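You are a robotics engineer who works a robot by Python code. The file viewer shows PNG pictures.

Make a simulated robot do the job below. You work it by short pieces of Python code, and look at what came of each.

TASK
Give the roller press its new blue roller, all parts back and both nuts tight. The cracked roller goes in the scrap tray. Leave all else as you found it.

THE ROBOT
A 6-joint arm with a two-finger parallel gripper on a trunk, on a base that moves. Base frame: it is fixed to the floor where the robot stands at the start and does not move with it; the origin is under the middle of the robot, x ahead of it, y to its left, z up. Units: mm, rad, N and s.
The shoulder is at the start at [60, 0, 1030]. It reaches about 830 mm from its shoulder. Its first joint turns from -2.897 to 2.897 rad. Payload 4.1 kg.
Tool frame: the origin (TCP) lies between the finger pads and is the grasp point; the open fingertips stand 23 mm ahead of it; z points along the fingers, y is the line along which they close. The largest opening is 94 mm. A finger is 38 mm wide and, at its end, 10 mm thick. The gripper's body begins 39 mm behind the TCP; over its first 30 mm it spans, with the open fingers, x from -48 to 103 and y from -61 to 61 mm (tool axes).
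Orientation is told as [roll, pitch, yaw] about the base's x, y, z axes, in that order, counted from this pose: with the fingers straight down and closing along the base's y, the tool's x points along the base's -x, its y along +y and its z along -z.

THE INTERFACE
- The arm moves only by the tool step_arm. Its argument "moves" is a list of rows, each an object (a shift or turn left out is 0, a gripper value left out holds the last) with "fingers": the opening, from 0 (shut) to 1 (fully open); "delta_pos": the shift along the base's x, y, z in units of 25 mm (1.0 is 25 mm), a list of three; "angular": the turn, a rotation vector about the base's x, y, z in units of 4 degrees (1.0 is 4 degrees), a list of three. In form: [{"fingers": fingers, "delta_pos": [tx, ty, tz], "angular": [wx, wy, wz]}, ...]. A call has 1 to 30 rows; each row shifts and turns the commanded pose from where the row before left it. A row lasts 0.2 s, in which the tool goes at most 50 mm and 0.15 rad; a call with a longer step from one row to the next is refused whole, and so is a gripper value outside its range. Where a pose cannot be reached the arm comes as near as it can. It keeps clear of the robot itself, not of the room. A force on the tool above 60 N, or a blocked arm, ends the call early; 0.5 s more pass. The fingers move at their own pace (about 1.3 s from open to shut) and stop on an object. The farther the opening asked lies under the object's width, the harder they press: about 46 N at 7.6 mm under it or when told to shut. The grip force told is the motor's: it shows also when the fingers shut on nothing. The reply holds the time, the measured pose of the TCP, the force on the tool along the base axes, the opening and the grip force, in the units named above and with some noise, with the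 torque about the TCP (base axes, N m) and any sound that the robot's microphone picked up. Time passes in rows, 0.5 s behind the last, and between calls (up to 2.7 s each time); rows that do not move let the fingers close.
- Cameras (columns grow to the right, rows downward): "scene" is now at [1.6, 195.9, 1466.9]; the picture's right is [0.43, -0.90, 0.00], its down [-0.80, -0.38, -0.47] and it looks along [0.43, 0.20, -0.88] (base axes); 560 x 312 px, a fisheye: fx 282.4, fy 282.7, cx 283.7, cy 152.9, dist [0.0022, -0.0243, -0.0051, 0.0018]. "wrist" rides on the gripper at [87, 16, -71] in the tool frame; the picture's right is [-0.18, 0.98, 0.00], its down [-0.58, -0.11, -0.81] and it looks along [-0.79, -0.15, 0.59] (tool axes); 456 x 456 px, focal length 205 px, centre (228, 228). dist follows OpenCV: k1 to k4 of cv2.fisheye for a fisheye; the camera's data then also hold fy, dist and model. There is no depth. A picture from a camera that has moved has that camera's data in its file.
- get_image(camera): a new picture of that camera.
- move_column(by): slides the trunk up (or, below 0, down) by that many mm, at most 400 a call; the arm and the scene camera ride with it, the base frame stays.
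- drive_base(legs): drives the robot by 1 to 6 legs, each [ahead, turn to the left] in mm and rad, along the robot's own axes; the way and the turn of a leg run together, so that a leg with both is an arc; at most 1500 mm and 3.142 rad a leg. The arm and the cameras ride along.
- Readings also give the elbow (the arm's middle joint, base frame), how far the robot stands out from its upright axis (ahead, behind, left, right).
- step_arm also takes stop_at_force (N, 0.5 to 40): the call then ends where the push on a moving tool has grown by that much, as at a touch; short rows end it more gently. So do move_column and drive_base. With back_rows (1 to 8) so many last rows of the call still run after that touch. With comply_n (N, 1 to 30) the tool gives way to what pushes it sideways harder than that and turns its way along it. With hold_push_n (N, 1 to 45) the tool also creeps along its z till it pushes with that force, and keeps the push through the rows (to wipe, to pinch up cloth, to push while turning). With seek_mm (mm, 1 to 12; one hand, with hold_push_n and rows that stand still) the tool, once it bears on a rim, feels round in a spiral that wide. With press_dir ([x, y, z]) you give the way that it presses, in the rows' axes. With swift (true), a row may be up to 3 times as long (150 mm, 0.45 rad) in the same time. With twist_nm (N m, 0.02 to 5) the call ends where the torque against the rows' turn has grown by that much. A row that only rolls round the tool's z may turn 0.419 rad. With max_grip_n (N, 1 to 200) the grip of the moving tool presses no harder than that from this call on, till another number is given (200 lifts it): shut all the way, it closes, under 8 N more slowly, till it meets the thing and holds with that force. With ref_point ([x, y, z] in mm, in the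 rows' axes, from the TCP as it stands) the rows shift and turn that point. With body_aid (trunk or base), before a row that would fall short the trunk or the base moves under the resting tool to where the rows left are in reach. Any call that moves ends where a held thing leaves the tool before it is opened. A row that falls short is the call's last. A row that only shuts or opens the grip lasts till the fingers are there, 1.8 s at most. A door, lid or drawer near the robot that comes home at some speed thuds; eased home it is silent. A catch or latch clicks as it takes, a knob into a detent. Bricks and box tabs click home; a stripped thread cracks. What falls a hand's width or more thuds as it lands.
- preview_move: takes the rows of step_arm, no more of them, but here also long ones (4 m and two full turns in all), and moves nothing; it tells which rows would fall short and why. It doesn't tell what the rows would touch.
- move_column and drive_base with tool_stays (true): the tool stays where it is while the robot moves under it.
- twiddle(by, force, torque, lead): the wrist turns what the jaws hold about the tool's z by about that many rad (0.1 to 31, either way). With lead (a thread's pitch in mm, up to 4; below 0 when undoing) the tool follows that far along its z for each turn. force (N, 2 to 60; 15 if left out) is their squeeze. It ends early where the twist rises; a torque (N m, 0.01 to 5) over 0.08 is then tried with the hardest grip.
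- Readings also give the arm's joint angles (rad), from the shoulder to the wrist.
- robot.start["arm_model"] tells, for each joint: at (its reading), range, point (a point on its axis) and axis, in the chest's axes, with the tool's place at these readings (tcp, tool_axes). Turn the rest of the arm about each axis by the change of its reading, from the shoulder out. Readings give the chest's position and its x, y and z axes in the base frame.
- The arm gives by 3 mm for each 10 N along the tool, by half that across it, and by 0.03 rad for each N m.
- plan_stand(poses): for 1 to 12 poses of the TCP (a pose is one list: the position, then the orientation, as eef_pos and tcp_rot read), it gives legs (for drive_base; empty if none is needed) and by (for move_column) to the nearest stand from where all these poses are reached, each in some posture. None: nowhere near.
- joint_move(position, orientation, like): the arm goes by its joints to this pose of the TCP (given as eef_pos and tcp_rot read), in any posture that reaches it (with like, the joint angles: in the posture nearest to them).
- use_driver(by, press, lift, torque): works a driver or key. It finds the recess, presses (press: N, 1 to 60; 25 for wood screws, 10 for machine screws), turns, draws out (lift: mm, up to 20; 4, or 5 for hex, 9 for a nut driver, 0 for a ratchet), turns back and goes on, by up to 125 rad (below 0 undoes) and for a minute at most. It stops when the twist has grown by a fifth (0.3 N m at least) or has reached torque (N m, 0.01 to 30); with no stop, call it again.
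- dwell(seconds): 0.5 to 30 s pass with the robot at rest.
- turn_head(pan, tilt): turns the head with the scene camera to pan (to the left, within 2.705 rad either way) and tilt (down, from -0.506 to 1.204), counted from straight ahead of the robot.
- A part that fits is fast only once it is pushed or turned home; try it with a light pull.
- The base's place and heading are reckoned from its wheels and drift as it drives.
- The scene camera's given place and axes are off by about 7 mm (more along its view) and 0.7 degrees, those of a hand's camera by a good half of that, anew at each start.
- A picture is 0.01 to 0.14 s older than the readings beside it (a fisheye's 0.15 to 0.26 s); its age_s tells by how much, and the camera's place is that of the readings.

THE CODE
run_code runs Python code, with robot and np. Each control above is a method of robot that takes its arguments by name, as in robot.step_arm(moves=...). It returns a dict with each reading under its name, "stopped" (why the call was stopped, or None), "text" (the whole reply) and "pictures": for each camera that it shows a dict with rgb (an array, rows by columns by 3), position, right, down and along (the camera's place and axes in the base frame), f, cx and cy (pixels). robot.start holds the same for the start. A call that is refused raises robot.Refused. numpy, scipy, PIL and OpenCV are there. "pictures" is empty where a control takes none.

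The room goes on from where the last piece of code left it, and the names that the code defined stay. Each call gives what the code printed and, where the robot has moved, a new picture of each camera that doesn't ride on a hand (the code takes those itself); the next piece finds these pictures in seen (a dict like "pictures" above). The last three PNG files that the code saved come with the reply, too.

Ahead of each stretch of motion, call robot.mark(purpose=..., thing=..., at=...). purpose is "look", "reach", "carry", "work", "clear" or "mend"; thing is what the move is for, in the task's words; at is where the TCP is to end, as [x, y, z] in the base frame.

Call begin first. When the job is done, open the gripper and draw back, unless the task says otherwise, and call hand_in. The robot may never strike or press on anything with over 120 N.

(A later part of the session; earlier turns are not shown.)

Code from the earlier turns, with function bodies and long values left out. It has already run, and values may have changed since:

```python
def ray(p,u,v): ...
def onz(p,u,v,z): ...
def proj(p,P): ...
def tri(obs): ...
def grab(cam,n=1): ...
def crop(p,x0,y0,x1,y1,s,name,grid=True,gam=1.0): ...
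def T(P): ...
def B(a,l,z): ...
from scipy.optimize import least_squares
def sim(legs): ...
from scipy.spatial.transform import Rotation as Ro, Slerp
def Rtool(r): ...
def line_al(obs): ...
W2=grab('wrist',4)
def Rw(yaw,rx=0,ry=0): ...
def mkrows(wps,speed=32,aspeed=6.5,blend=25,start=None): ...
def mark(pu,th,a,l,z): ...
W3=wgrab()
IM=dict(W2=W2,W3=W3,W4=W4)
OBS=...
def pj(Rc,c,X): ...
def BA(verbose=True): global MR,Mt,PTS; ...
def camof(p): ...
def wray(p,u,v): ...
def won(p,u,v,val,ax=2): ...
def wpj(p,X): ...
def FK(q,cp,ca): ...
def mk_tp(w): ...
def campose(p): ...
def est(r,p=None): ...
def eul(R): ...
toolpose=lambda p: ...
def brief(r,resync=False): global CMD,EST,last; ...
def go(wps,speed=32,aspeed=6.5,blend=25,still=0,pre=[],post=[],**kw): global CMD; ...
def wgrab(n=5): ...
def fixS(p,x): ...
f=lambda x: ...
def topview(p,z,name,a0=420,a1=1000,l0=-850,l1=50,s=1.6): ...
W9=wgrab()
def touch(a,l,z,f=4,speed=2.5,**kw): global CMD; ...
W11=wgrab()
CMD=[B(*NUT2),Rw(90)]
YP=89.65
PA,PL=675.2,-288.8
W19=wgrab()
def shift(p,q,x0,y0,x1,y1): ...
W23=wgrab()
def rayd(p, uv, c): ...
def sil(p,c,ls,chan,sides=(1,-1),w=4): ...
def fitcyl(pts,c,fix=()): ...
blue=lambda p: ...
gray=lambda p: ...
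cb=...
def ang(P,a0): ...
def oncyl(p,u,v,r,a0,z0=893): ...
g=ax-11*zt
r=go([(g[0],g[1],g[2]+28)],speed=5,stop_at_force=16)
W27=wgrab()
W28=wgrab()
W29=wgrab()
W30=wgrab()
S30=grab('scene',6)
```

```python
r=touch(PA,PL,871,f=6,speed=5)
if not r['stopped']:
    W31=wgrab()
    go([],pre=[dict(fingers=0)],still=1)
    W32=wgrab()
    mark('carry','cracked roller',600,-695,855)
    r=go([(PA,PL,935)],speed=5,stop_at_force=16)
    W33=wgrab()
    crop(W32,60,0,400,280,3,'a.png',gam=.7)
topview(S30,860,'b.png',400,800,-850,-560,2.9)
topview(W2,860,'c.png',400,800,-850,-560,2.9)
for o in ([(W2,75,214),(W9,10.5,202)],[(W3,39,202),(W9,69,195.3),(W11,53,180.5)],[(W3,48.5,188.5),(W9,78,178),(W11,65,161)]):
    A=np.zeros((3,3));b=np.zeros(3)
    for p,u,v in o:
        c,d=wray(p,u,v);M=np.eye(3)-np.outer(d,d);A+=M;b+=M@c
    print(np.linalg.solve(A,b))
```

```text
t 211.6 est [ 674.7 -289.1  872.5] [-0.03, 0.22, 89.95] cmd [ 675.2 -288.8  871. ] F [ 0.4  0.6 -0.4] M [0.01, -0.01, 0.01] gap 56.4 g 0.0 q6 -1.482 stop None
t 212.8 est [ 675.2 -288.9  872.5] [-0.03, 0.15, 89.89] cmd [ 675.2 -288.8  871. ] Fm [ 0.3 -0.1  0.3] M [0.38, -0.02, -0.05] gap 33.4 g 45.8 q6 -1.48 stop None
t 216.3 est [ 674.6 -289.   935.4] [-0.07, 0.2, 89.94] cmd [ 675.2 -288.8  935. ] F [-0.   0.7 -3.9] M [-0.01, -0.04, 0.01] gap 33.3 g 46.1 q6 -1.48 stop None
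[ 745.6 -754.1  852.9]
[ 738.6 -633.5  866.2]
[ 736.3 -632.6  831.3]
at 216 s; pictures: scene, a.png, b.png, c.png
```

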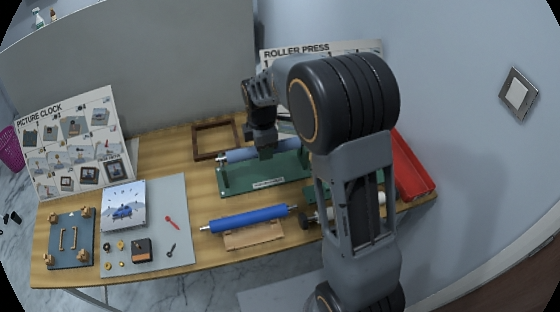

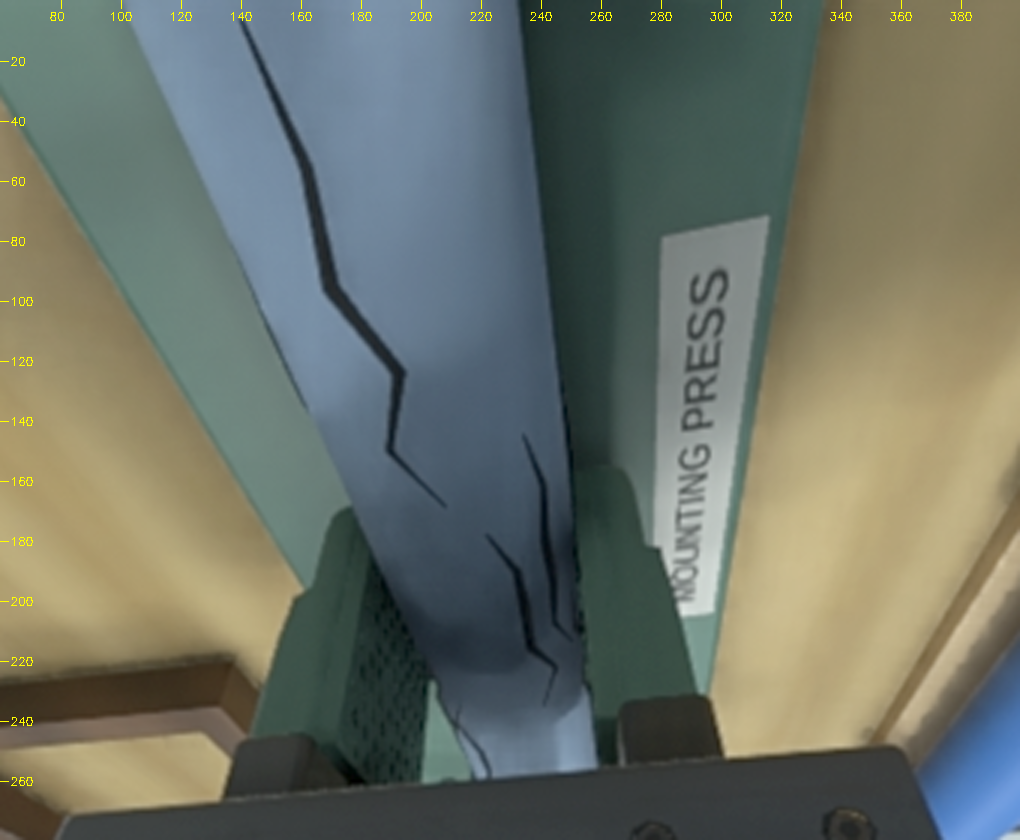

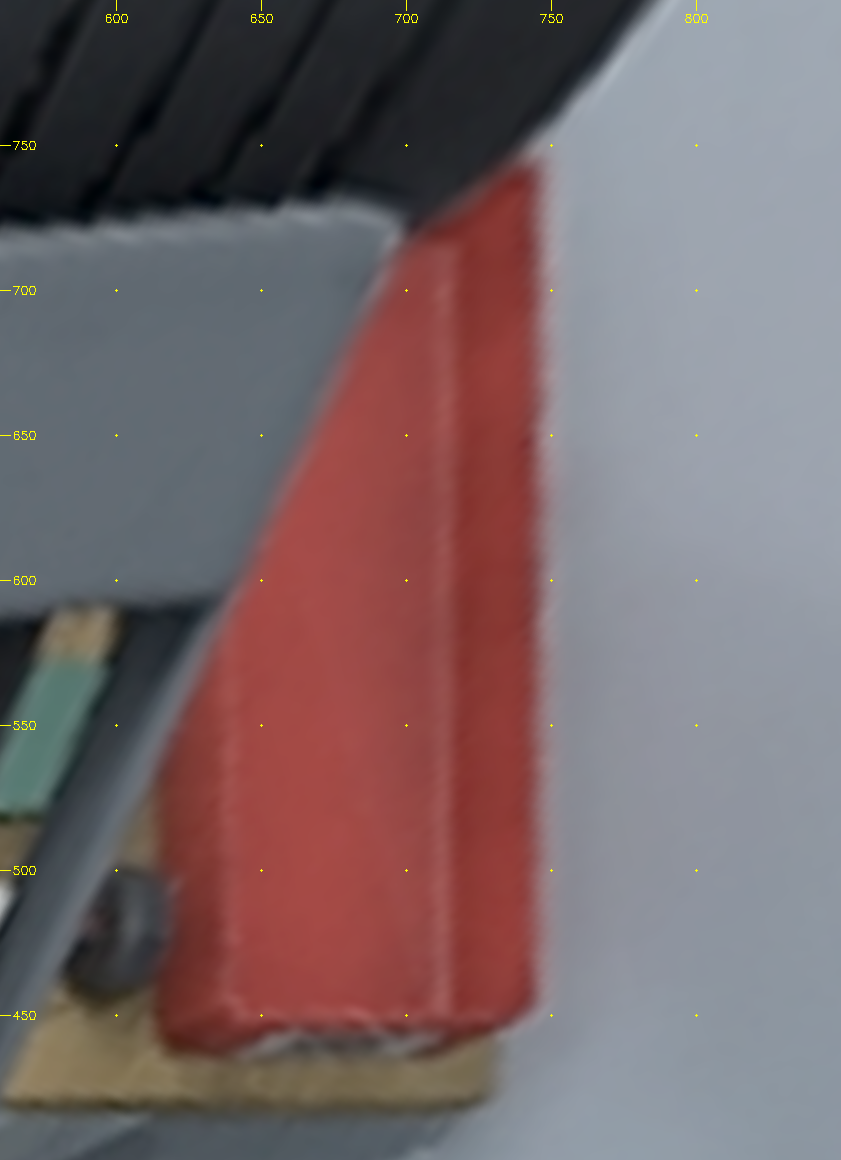

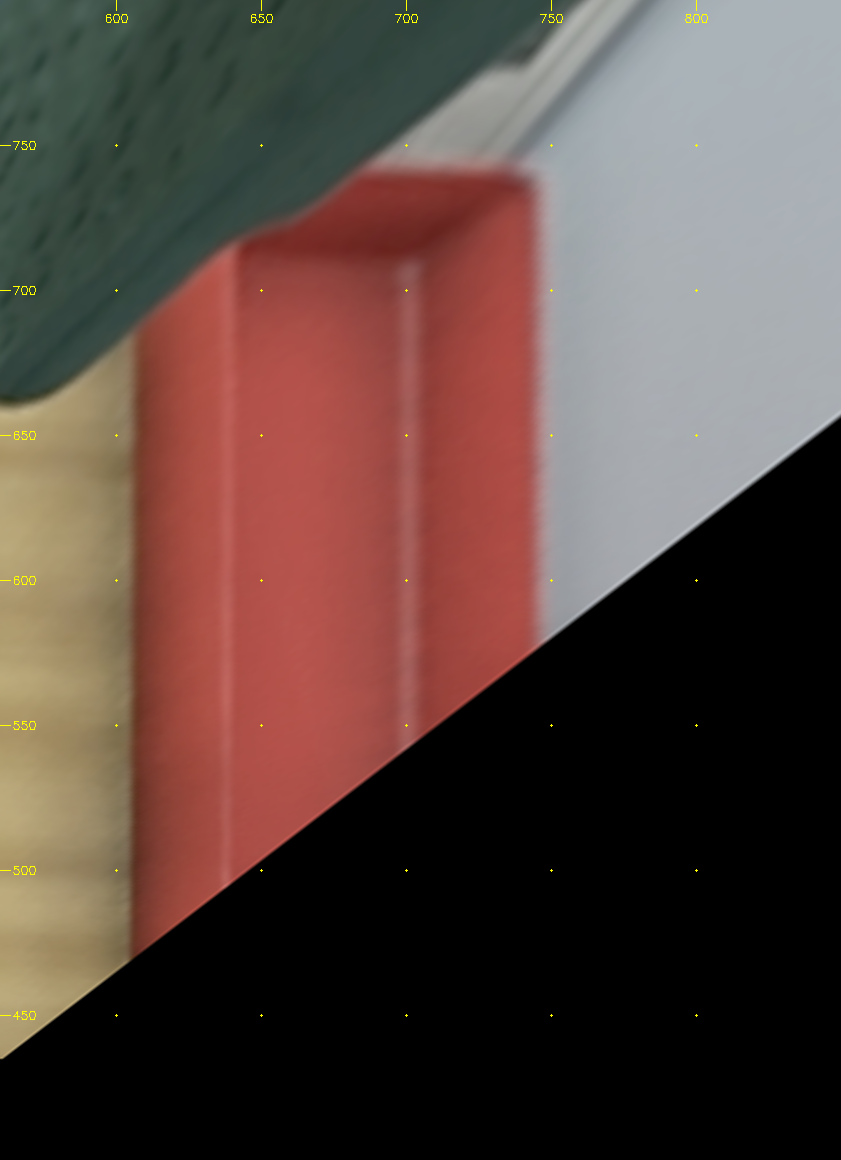

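```python
Rtr=Rw(-.35,-6,0)
wp=[(PA,PL,1000),(600,-600,985,Rtr),(595.5,-687,965),(595.5,-687,905)]
print(robot.preview_move(moves=mkrows(wp,28,6.5,35,start=CMD))['text'])
go(wp,speed=28,blend=35,still=1)
W34=wgrab();S34=grab('scene',6)
crop(W34,0,0,456,300,3,'a.png',gam=.7);crop(S34,280,40,560,260,5,'b.png',gam=.7)
```

```text
every row is in reach
t 221.6 est [ 594.3 -687.5  905.9] [-5.94, -0.08, -0.28] cmd [ 595.5 -687.   905. ] F [ 0.2 -0.2 -3.7] M [0.01, 0.0, 0.01] gap 33.3 g 45.5 q6 -0.677 stop None
at 222 s; pictures: scene, a.png, b.png
```

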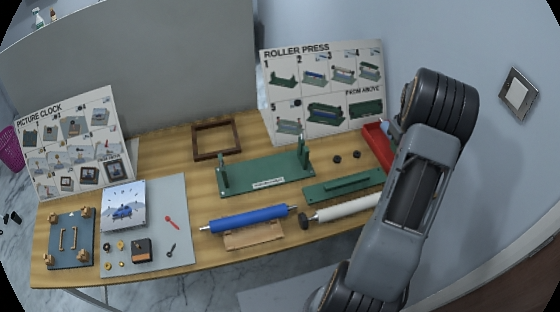

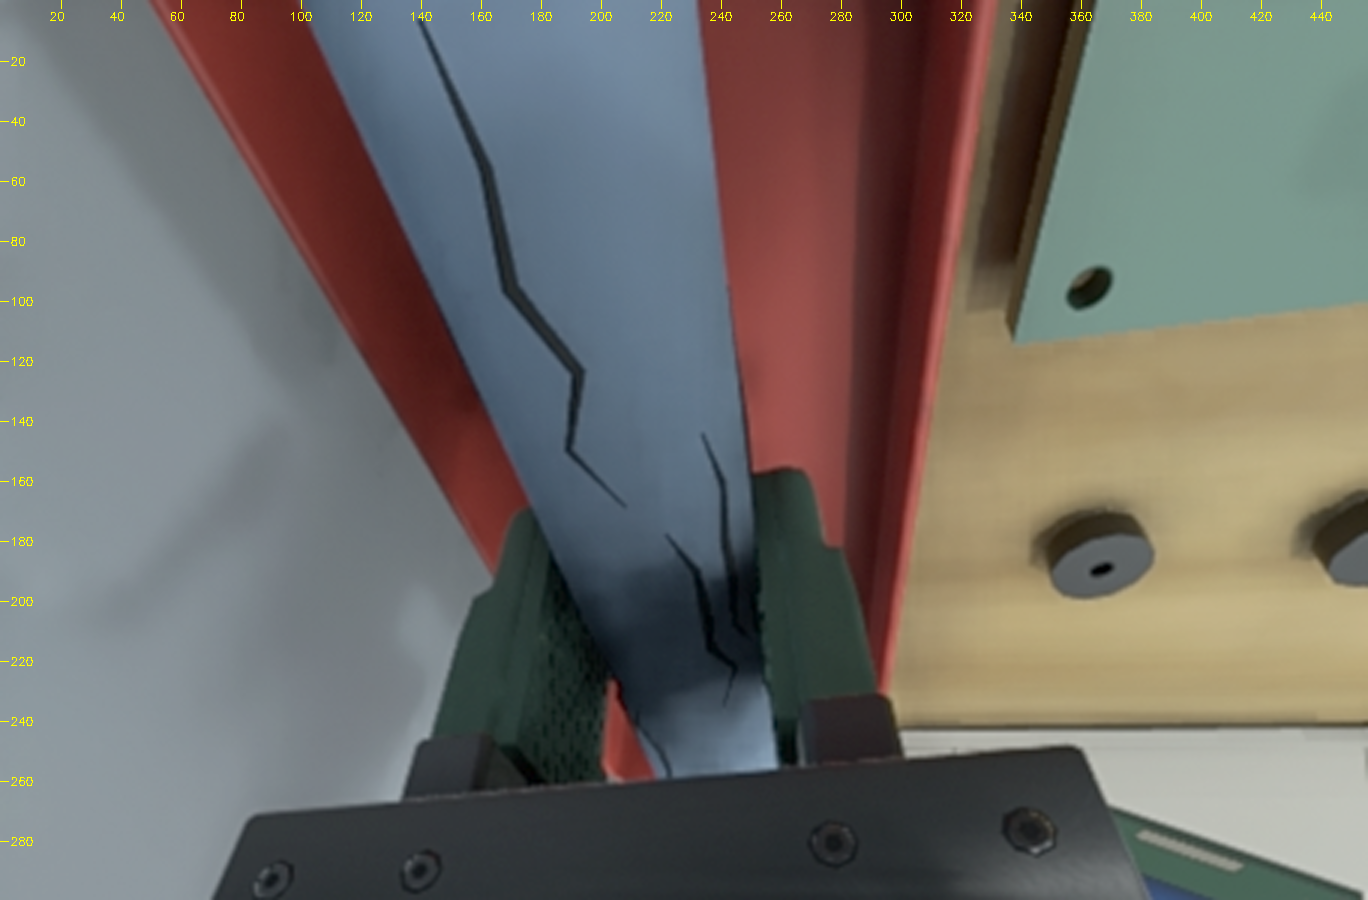

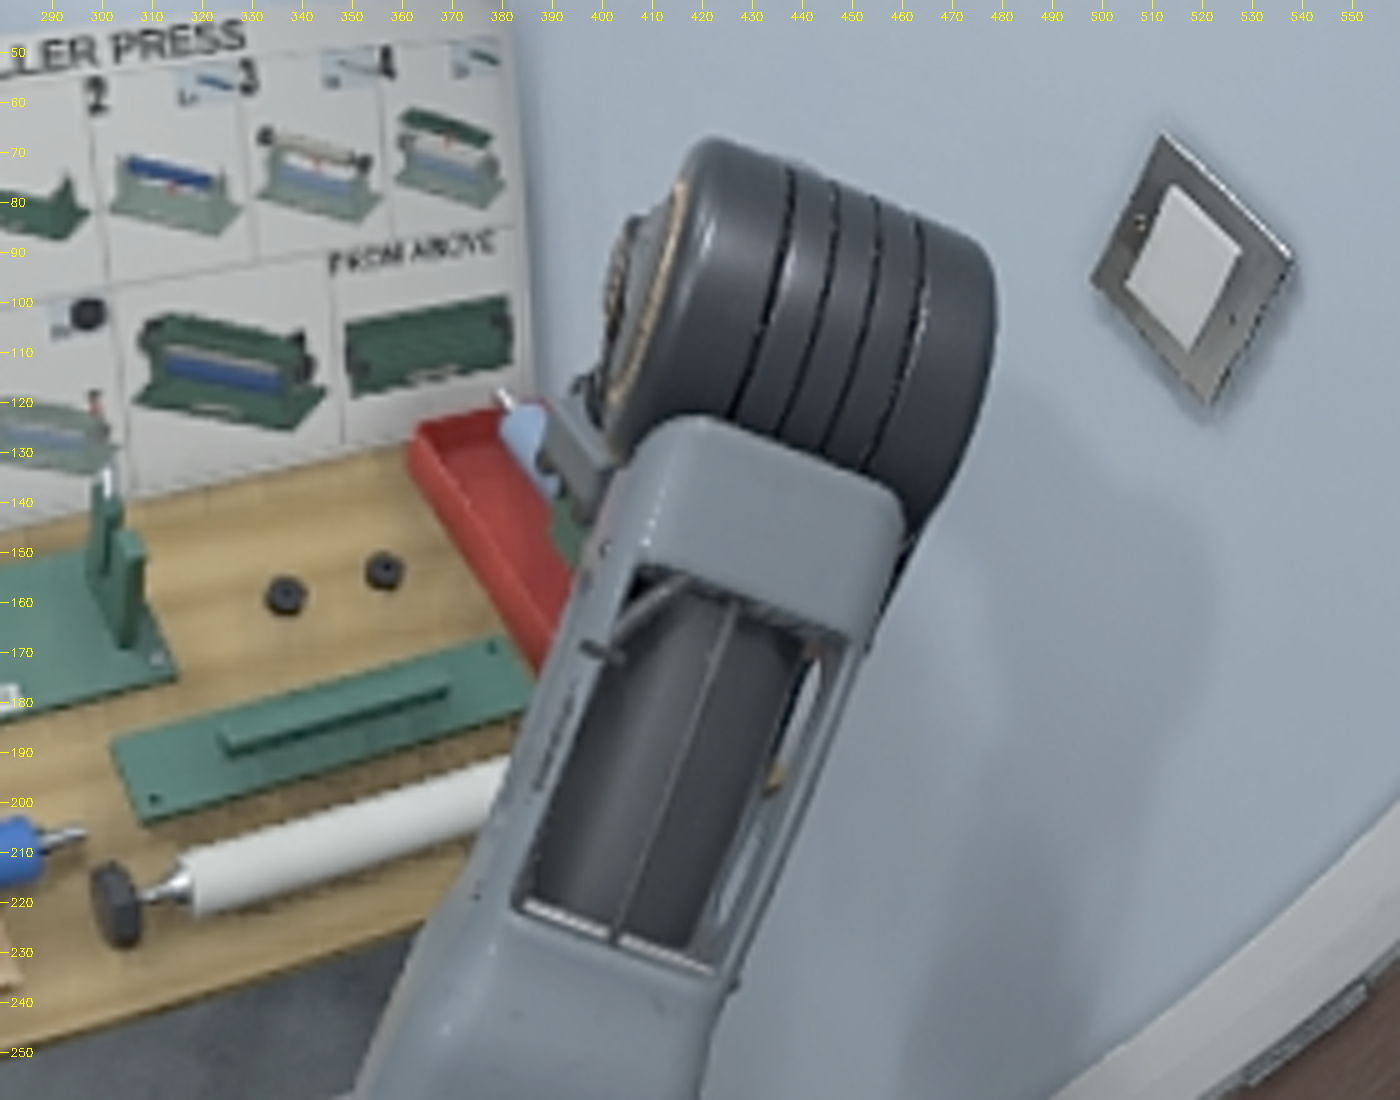

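```python
r=touch(595.5,-687,846,f=4,speed=4)
W35=wgrab();S35=grab('scene',6)
crop(W35,0,0,456,300,2,'a.png',gam=.7);crop(S35,320,90,460,230,6,'b.png',gam=.7)
```

```text
t 225.4 est [ 594.5 -687.4  853.9] [-5.99, -0.09, -0.28] cmd [ 594.5 -687.4  853.9] F [-0.4  0.3 -3.3] M [0.01, 0.0, 0.0] gap 33.3 g 46.0 q6 -0.661 stop stopped in row 17: the force on the tool changed by as much as was asked; the commanded pose now lies on the row's line, as far along as the tool got
  >> stopped in row 17: the force on the tool changed by as much as was asked; the commanded pose now lies on the row's line, as far along as the tool got
at 225 s; pictures: scene, a.png, b.png
```

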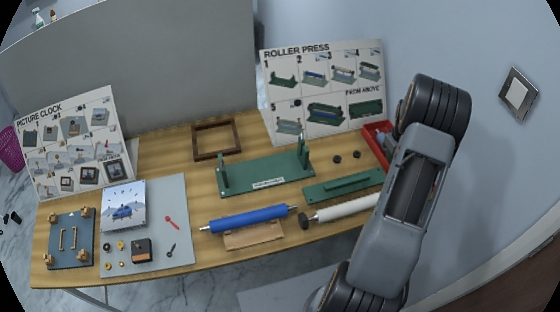

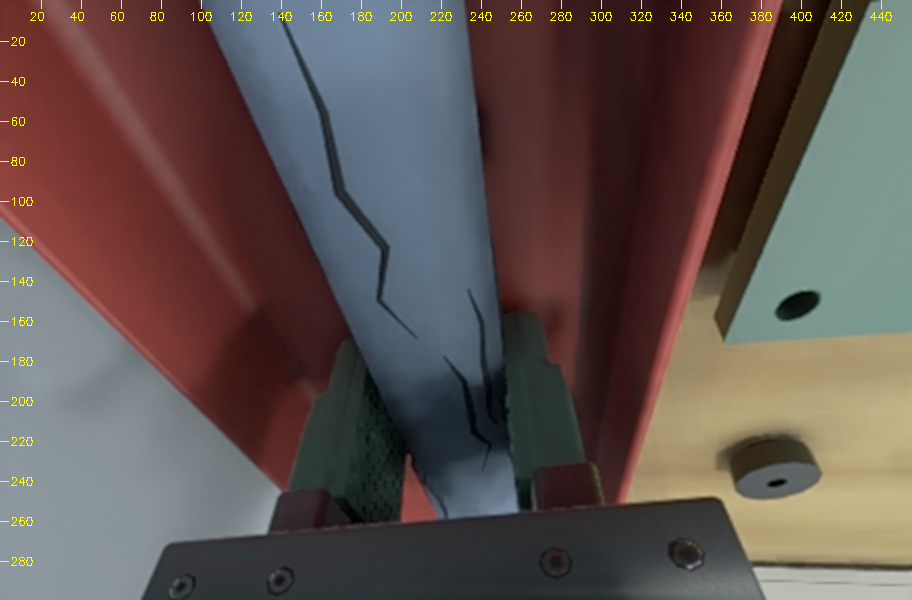

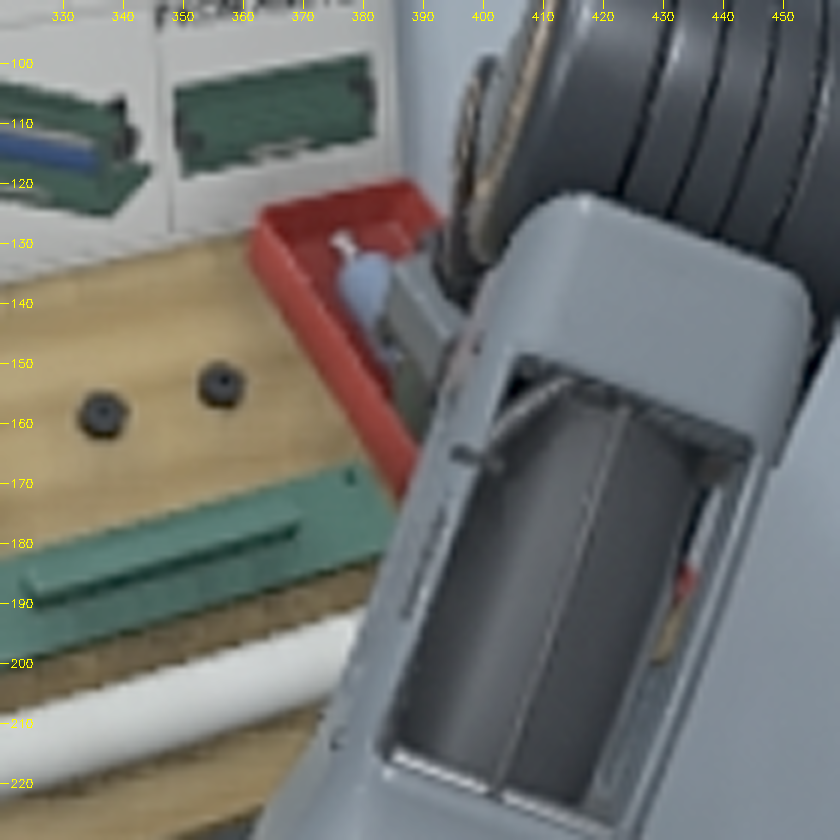

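```python
mark('clear','cracked roller',595.5,-678,940)
go([],pre=[dict(fingers=.48)])
mark('reach','new blue roller',530.1,-209.5,858)
go([(595.5,-676,960),(560,-480,985,45,.6),(530.1,-290,978,89.55)],blend=45,still=2)
W36=wgrab();S36=grab('scene',6)
crop(W36,160,0,290,130,9,'a.png',gam=.8);crop(W36,190,150,320,260,9,'b.png',gam=.8);crop(S36,180,110,460,260,5,'c.png',gam=.8)
```

```text
t 226.2 est [ 594.7 -687.6  854.1] [-6.02, -0.08, -0.26] cmd [ 595.5 -687.   853.9] Fm [ 0.3  0.1 -1.7] M [0.02, -0.01, -0.01] gap 45.2 g 0.0 q6 -0.661 stop None
t 230.7 est [ 527.9 -290.9  976.3] [0.09, -0.11, 89.53] cmd [ 530.1 -290.   978. ] Fm [-0.1  0.1  0. ] M [-0.03, -0.0, -0.01] gap 56.3 g 0.0 q6 -1.438 stop None
at 231 s; pictures: scene, a.png, b.png, c.png
```

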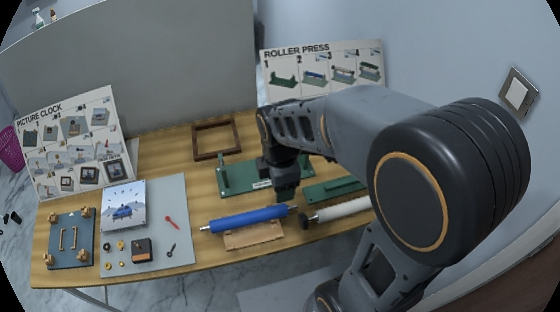

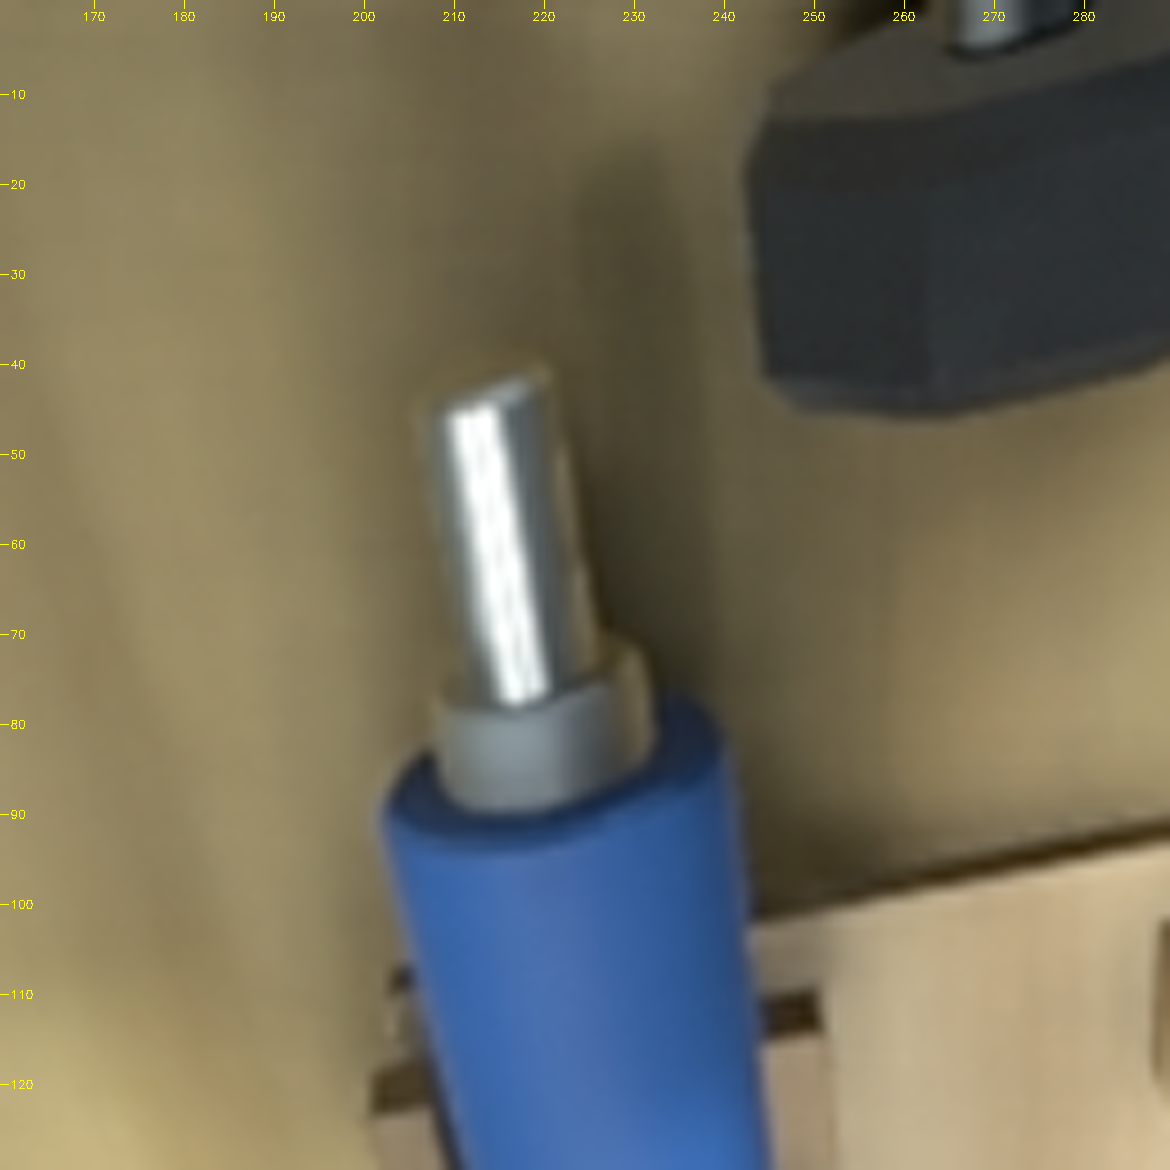

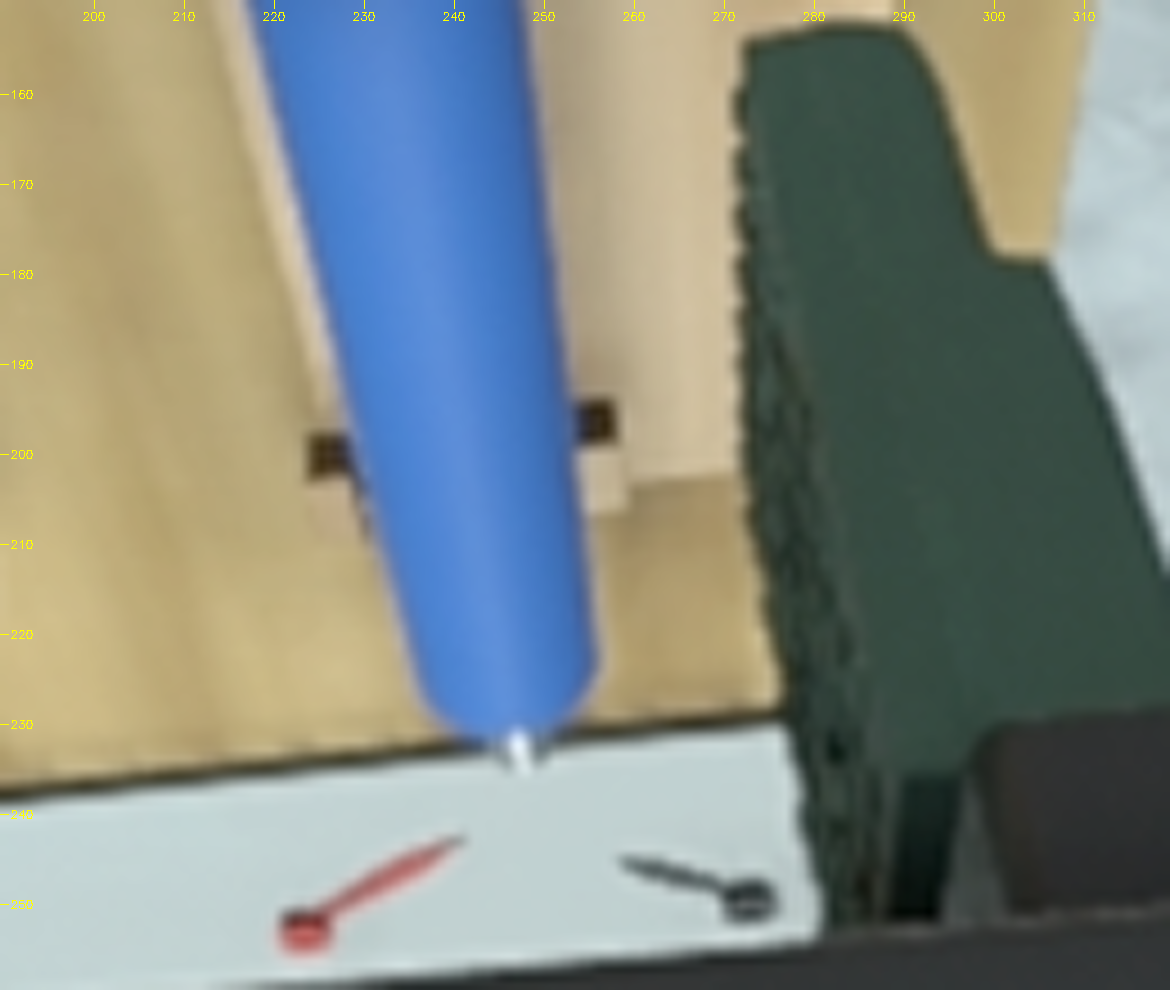

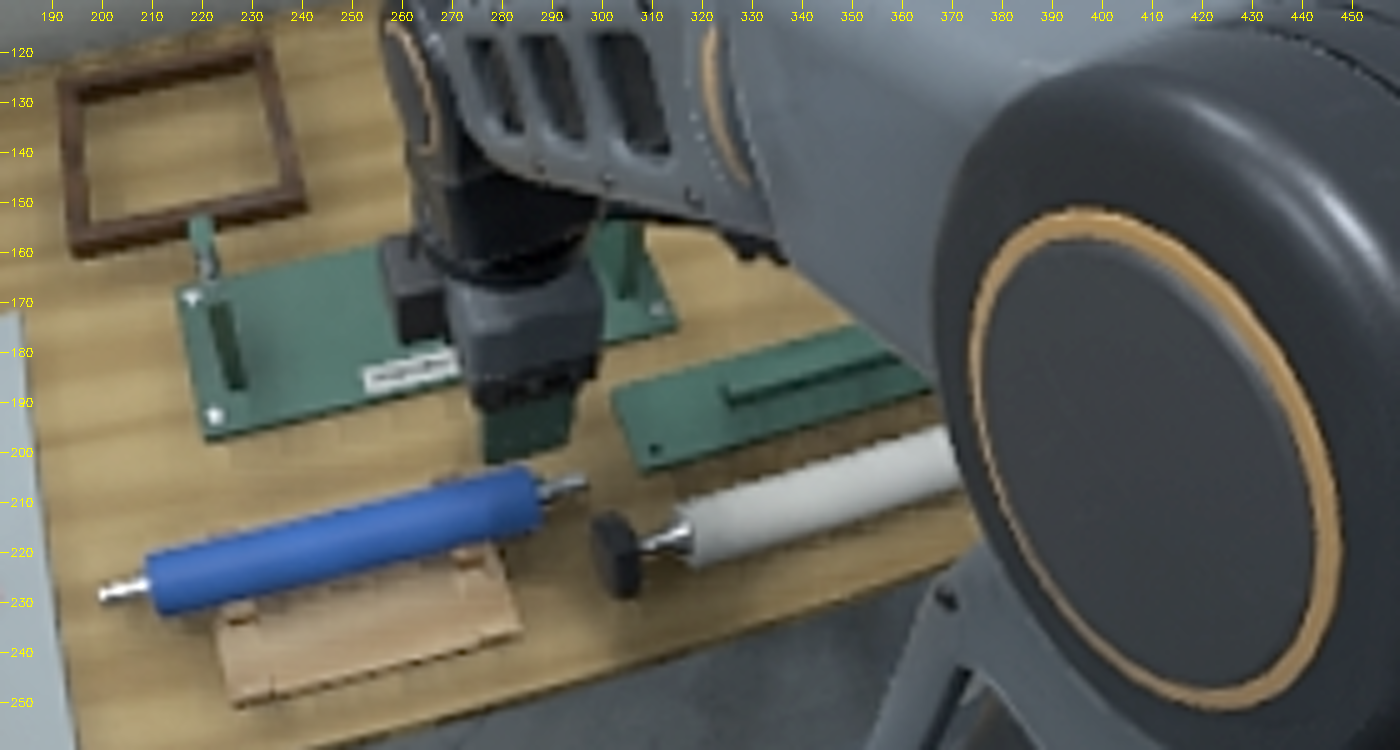

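```python
IM.update(W29=W29,W30=W30,W32=W32)
OBS['studR']+=[('W29',176.6,92.2)];OBS['screwBR']+=[('W29',158.8,21.8)];OBS['screwL']+=[('W29',270,214.2)];OBS['screwBL']+=[('W29',222.3,219.3),('W30',210.7,238.7)]
OBS['lab3']+=[('W29',276.6,109),('W30',300.3,51),('W32',315.8,71)];OBS['lab4']+=[('W29',261.1,111.8),('W30',270.3,57),('W32',280,78.5)];OBS['lab1']+=[('W29',264,176.7)];OBS['lab2']+=[('W32',297.3,203.5)]
BA(['studL','studR'])
print('W32 tcp',T(W32['cam'][3]),eul(W32['cam'][2]))
for n,(a,b,r_) in dict(tip=((212.5,44.3),(210,24),5),collar=((217.5,78),(215.5,60),9.5),end=((219,93.7),(215,76.2),16.7),far=((247,231.5),(245,227.7),16.7)).items():
    A=won(W36,*a,844.7+r_);Bb=won(W29,*b,858+r_);print(n,A,Bb,'centre l',round(A[1]-Bb[1]+PL,1))
print('cheek inner',won(W29,226.3,75.2,912.2),won(W29,261.5,68,912.2),won(W29,199.5,80.7,912.2),'outer',won(W29,224,52,912.2))
print('other views collar',won(W19,394,20,854.2),won(W23,362.5,124.3,854.2),won(W2,253.7,56.5,854.2))
pts=sil(W36,cb,np.arange(-300,-120,6),blue(W36));c36=fitcyl(pts,cb,fix=(3,4))
print(T(W36['tcp']))
```

```text
mount [0.04, -0.18, -0.29, -2.1, 1.67, 1.34] sd [0.06, 0.09, 0.09, 0.36, 0.3, 0.95] cost 37.3 hand [[18.4, 47.4, 22.9], [-18.2, 47.3, 23.0]]
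studL [ 657.9 -173.9  938.2] sd [0.4 0.3 1. ] [[0.1, 0.2], [0.2, 0.1], [0.3, 0.1], [-0.2, -0.2], [-0.1, -0.1], [-0.1, -0.0], [-0.4, 0.1]]
studR [ 692.3 -403.8  938.2] sd [0.3 0.3 1. ] [[0.2, 0.6], [-0.2, -0.2], [-0.0, -0.2], [0.1, 0.1], [-0.1, -0.0], [0.2, -0.0], [-0.2, 0.1]]
W32 tcp [ 675.6 -289.1  872.1] [-0.01, 0.11, 89.85]
tip [ 528.2 -335.8  849.7] [ 674.5 -415.1  863. ] centre l -209.5
collar [ 528.9 -316.1  854.2] [ 674.9 -395.9  867.5] centre l -209.0
end [ 529.4 -307.6  861.4] [ 676.9 -388.   874.7] centre l -208.3
far [ 528.9 -108.8  861.4] [ 676.6 -186.1  874.7] centre l -211.5
cheek inner [ 666.  -398.6  912.2] [ 644.5 -398.3  912.2] [ 683.  -398.8  912.2] outer [ 665.2 -409.7  912.2]
other views collar [ 534.  -316.3  854.2] [ 533.3 -317.1  854.2] [ 527.5 -315.7  854.2]
a 529.4 z 843.7 yaw 0.47 tilt 0.00 r 16.6 n 60 med 0.12
[ 527.9 -290.9  976.3]
at 231 s; pictures: none, as the robot has not moved
```

```python
def trim(k=.6):
    global CMD;CMD=[CMD[0]+k*(EST[0]-CMD[0]),CMD[1]]
trim()
go([(529.8,-209.3,925),(529.8,-209.3,880)],speed=26,blend=25,post=mkrows([(529.8,-209.3,858.3)],speed=8,start=(B(529.8,-209.3,880),CMD[1])),still=1)
W37=wgrab()
go([],pre=[dict(fingers=0)],still=1)
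W38=wgrab();GB=T(EST[0])
mark('carry','new blue roller',PA,PL,872)
go([(529.8,-209.3,880)],speed=7)
go([(529.8,-209.3,960),(600,-248,995),(PA,PL,990,YP),(PA,PL,945)],speed=24,blend=22,still=2)
W39=wgrab();S39=grab('scene',8)
crop(W39,60,0,400,280,3,'a.png',gam=.7);crop(W33,60,0,400,280,3,'b.png',gam=.7);crop(S39,190,90,340,210,8,'c.png',gam=.7)
```

```text
t 233.6 est [ 530.4 -209.6  857.5] [0.11, -0.11, 89.47] cmd [ 529.8 -209.3  858.3] F [-1.1 -0.1  0.6] M [-0.01, -0.0, -0.04] gap 56.3 g 0.0 q6 -1.185 stop None
t 234.8 est [ 530.2 -209.4  857.4] [0.09, -0.12, 89.53] cmd [ 529.8 -209.3  858.3] Fm [-0.2 -0.1  0.3] M [-0.04, -0.02, 0.03] gap 33.6 g 45.9 q6 -1.185 stop None
t 236.2 est [ 530.5 -209.2  879.8] [0.07, -0.07, 89.47] cmd [ 529.8 -209.3  880. ] F [ 0.  -0.1 -3.9] M [-0.0, 0.01, 0.01] gap 33.5 g 46.1 q6 -1.185 stop None
t 239.6 est [ 676.7 -288.2  946.6] [0.12, -0.03, 89.46] cmd [ 675.2 -288.8  945. ] Fm [ 0.2 -0.1 -4.3] M [0.0, 0.0, 0.0] gap 33.5 g 45.4 q6 -1.471 stop None
at 240 s; pictures: scene, a.png, b.png, c.png
```

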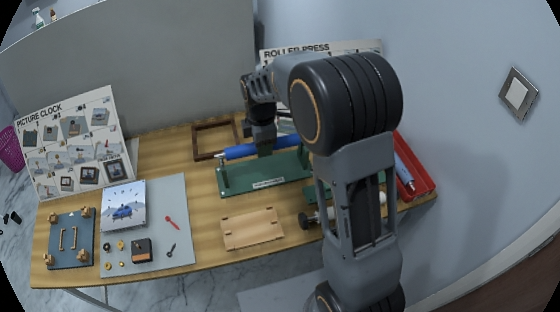

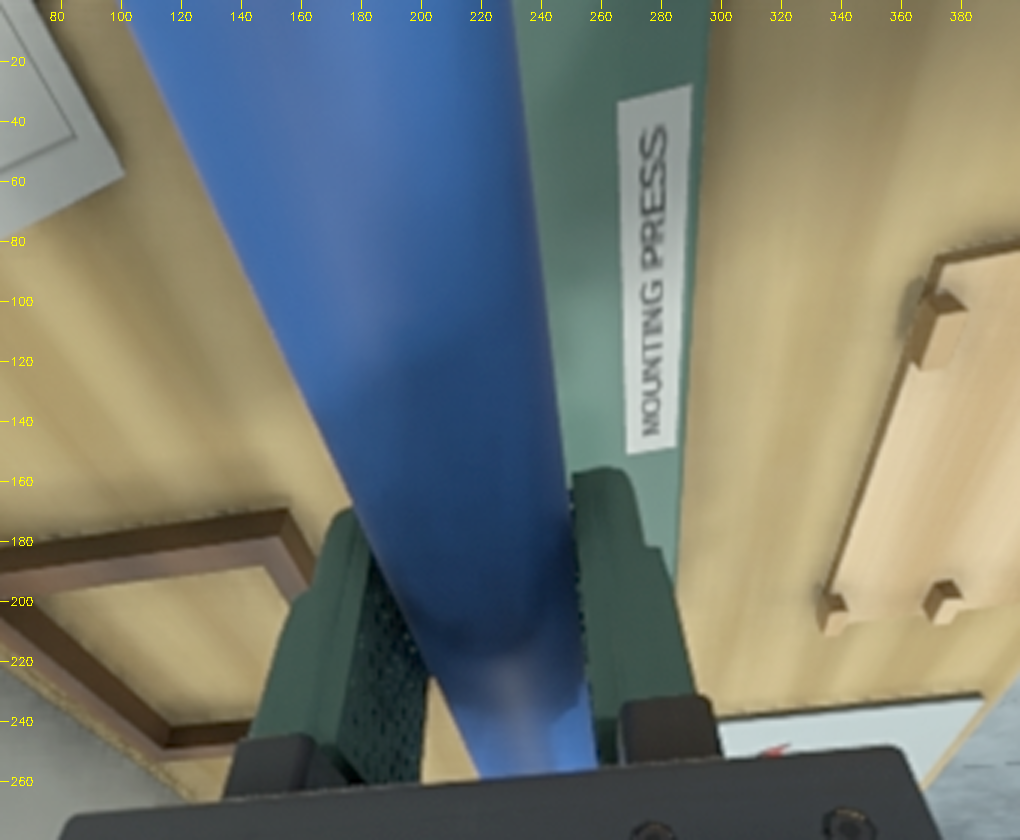

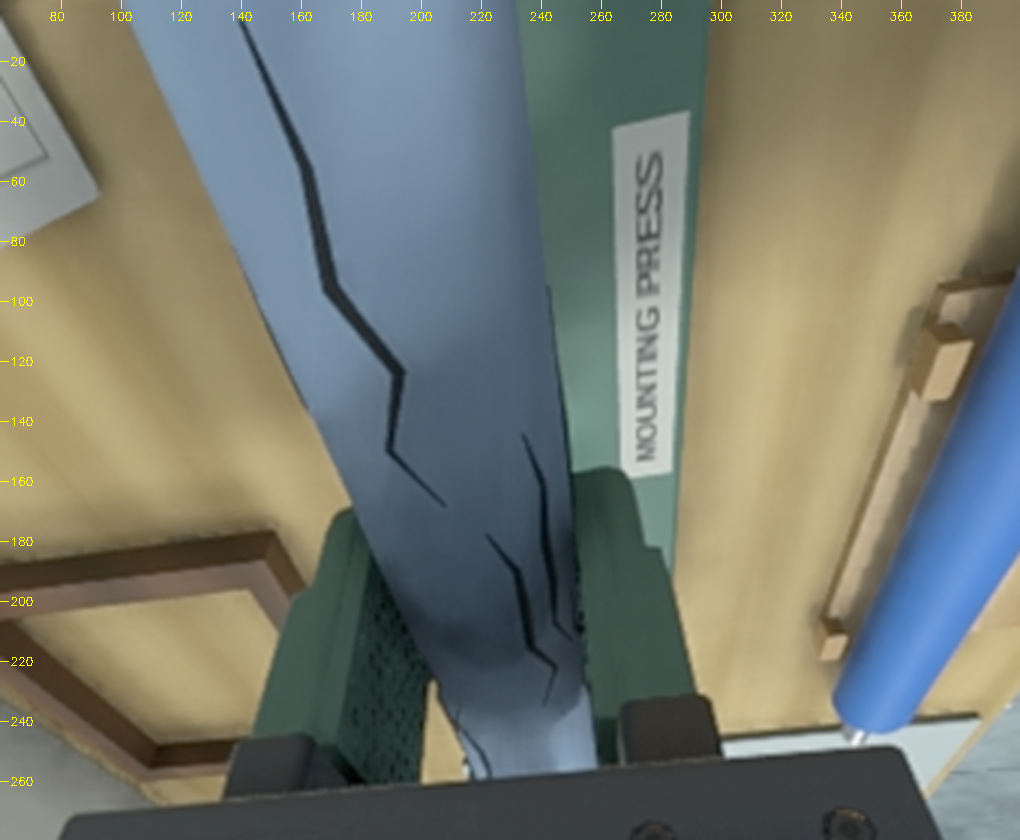

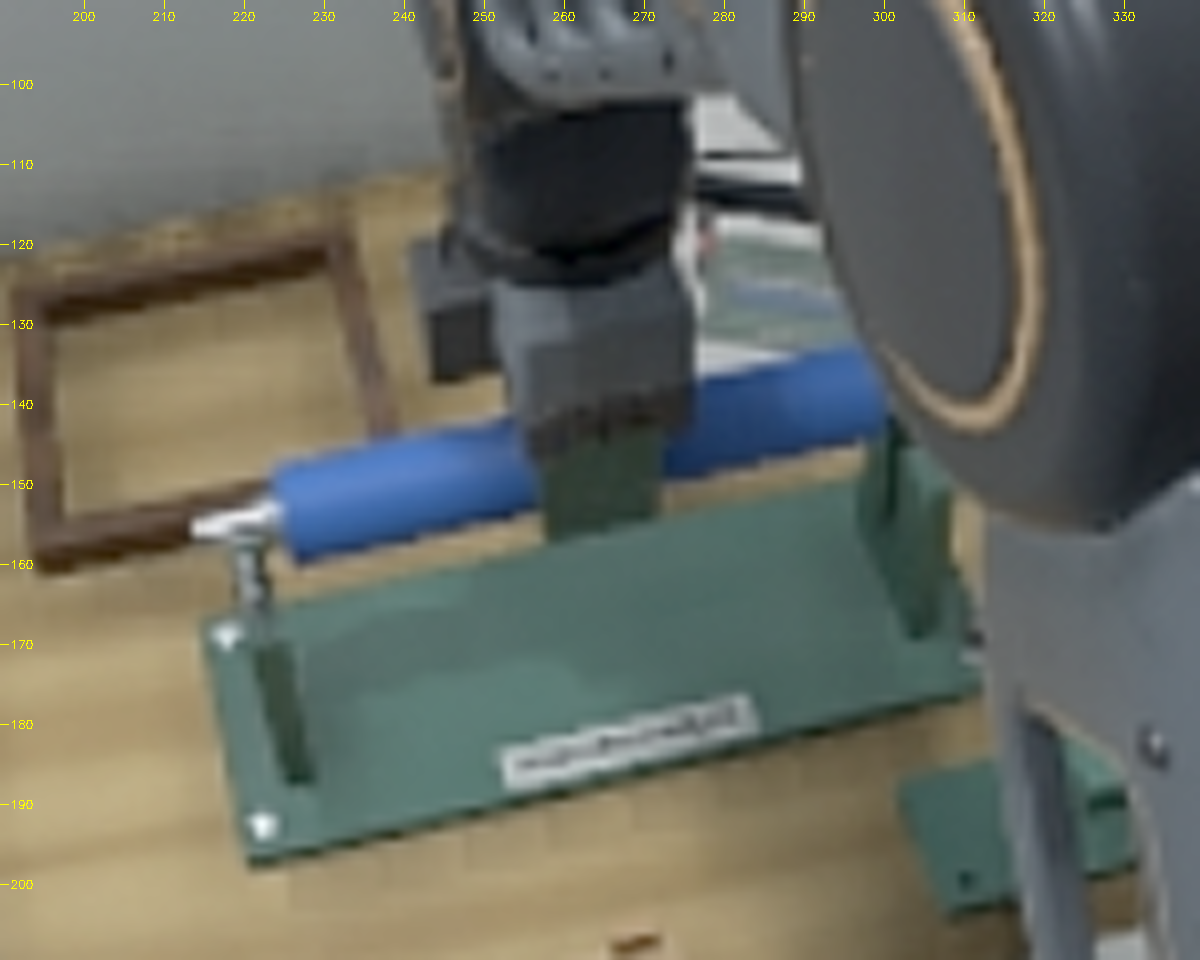

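```python
def locate(p,obs):
    R,t=p['R'],p['tcp']
    def cam(x):
        R2=Ro.from_rotvec(np.radians(x[:3])).as_matrix()@R;t2=t+x[3:];return R2@MR,t2+R2@Mt,R2,t2
    f=lambda x:np.r_[np.concatenate([(pj(*cam(x)[:2],B(*PTS[k]))-[u,v])/.4 for k,u,v in obs]),x[:3]/.08,x[3:]/1.]
    s=least_squares(f,np.zeros(6));p['cam']=cam(s.x);print('located',T(p['cam'][3]),eul(p['cam'][2]),'prior',T(t),'res',(s.fun[:-6]*.4).round(1));return T(p['cam'][3])
c=locate(W39,[('lab3',290.2,27.8),('lab4',265.2,33.7),('lab1',268.7,151),('lab2',285,148.7)])
locate(W33,[('lab3',289.3,36.3),('lab4',263.5,42.3),('lab2',283.7,157.3)])
def inhand(p,chan):
    q=dict(p);q['cam']=(Rw(90)@MR,Rw(90)@Mt,Rw(90),np.zeros(3));c=[0,-13,0,0,16.7,0]
    for it in range(2):
        pts=sil(q,c,np.r_[np.arange(-76,-24,2.)],chan(q),w=6);c=fitcyl(pts,c,fix=(3,4))
inhand(W39,blue);inhand(W33,blue)
```

```text
located [ 677.1 -288.1  946. ] [0.09, -0.03, 89.49] prior [ 676.1 -288.4  946. ] res [ 0.  -0.   0.1  0.  -0.1  0.2 -0.2 -0.2]
located [ 674.7 -289.2  934.8] [-0.06, 0.15, 89.86] prior [ 674.8 -288.9  935.2] res [ 0.   0.1  0.  -0.1 -0.1 -0.1]
a -0.6 z -12.4 yaw -0.19 tilt 0.00 r 16.7 n 30 med 0.06
a -0.6 z -12.3 yaw -0.20 tilt 0.00 r 16.7 n 30 med 0.04
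a -33.3 z 63.6 yaw -0.03 tilt 0.00 r 16.7 n 24 med 0.0
numpy/_core/fromnumeric.py:3860: RuntimeWarning: Mean of empty slice.
  return _methods._mean(a, axis=axis, dtype=dtype,
numpy/_core/_methods.py:144: RuntimeWarning: invalid value encountered in scalar divide
  ret = ret.dtype.type(ret / rcount)
a -33.3 z 63.6 yaw -0.03 tilt 0.00 r 16.7 n 0 med nan
at 240 s; pictures: none, as the robot has not moved
```

```python
CMD=[B(676.9,-288.2,946),CMD[1]]
go([(675.3,-288.9,938,89.75)],speed=4)
r=touch(675.3,-288.9,866,f=6,speed=4)
W40=wgrab();S40=grab('scene',8)
crop(W40,60,0,400,280,3,'a.png',gam=.7);crop(S40,190,90,340,210,8,'c.png',gam=.7)
```

```text
t 241.0 est [ 673.8 -288.6  937.4] [0.11, -0.02, 89.98] cmd [ 675.3 -288.9  938. ] F [ 0.1 -0.8 -4.3] M [0.02, 0.04, 0.01] gap 33.5 g 46.2 q6 -1.482 stop None
t 245.4 est [ 674.6 -288.7  873.3] [0.01, 0.01, 89.73] cmd [ 674.6 -288.7  873.3] F [ 1.1 -0.5 -3.6] M [0.03, -0.01, -0.11] gap 33.6 g 46.2 q6 -1.478 stop stopped in row 19: the force on the tool changed by as much as was asked; the commanded pose now lies on the row's line, as far along as the tool got
  >> stopped in row 19: the force on the tool changed by as much as was asked; the commanded pose now lies on the row's line, as far along as the tool got
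at 245 s; pictures: scene, a.png, c.png
```

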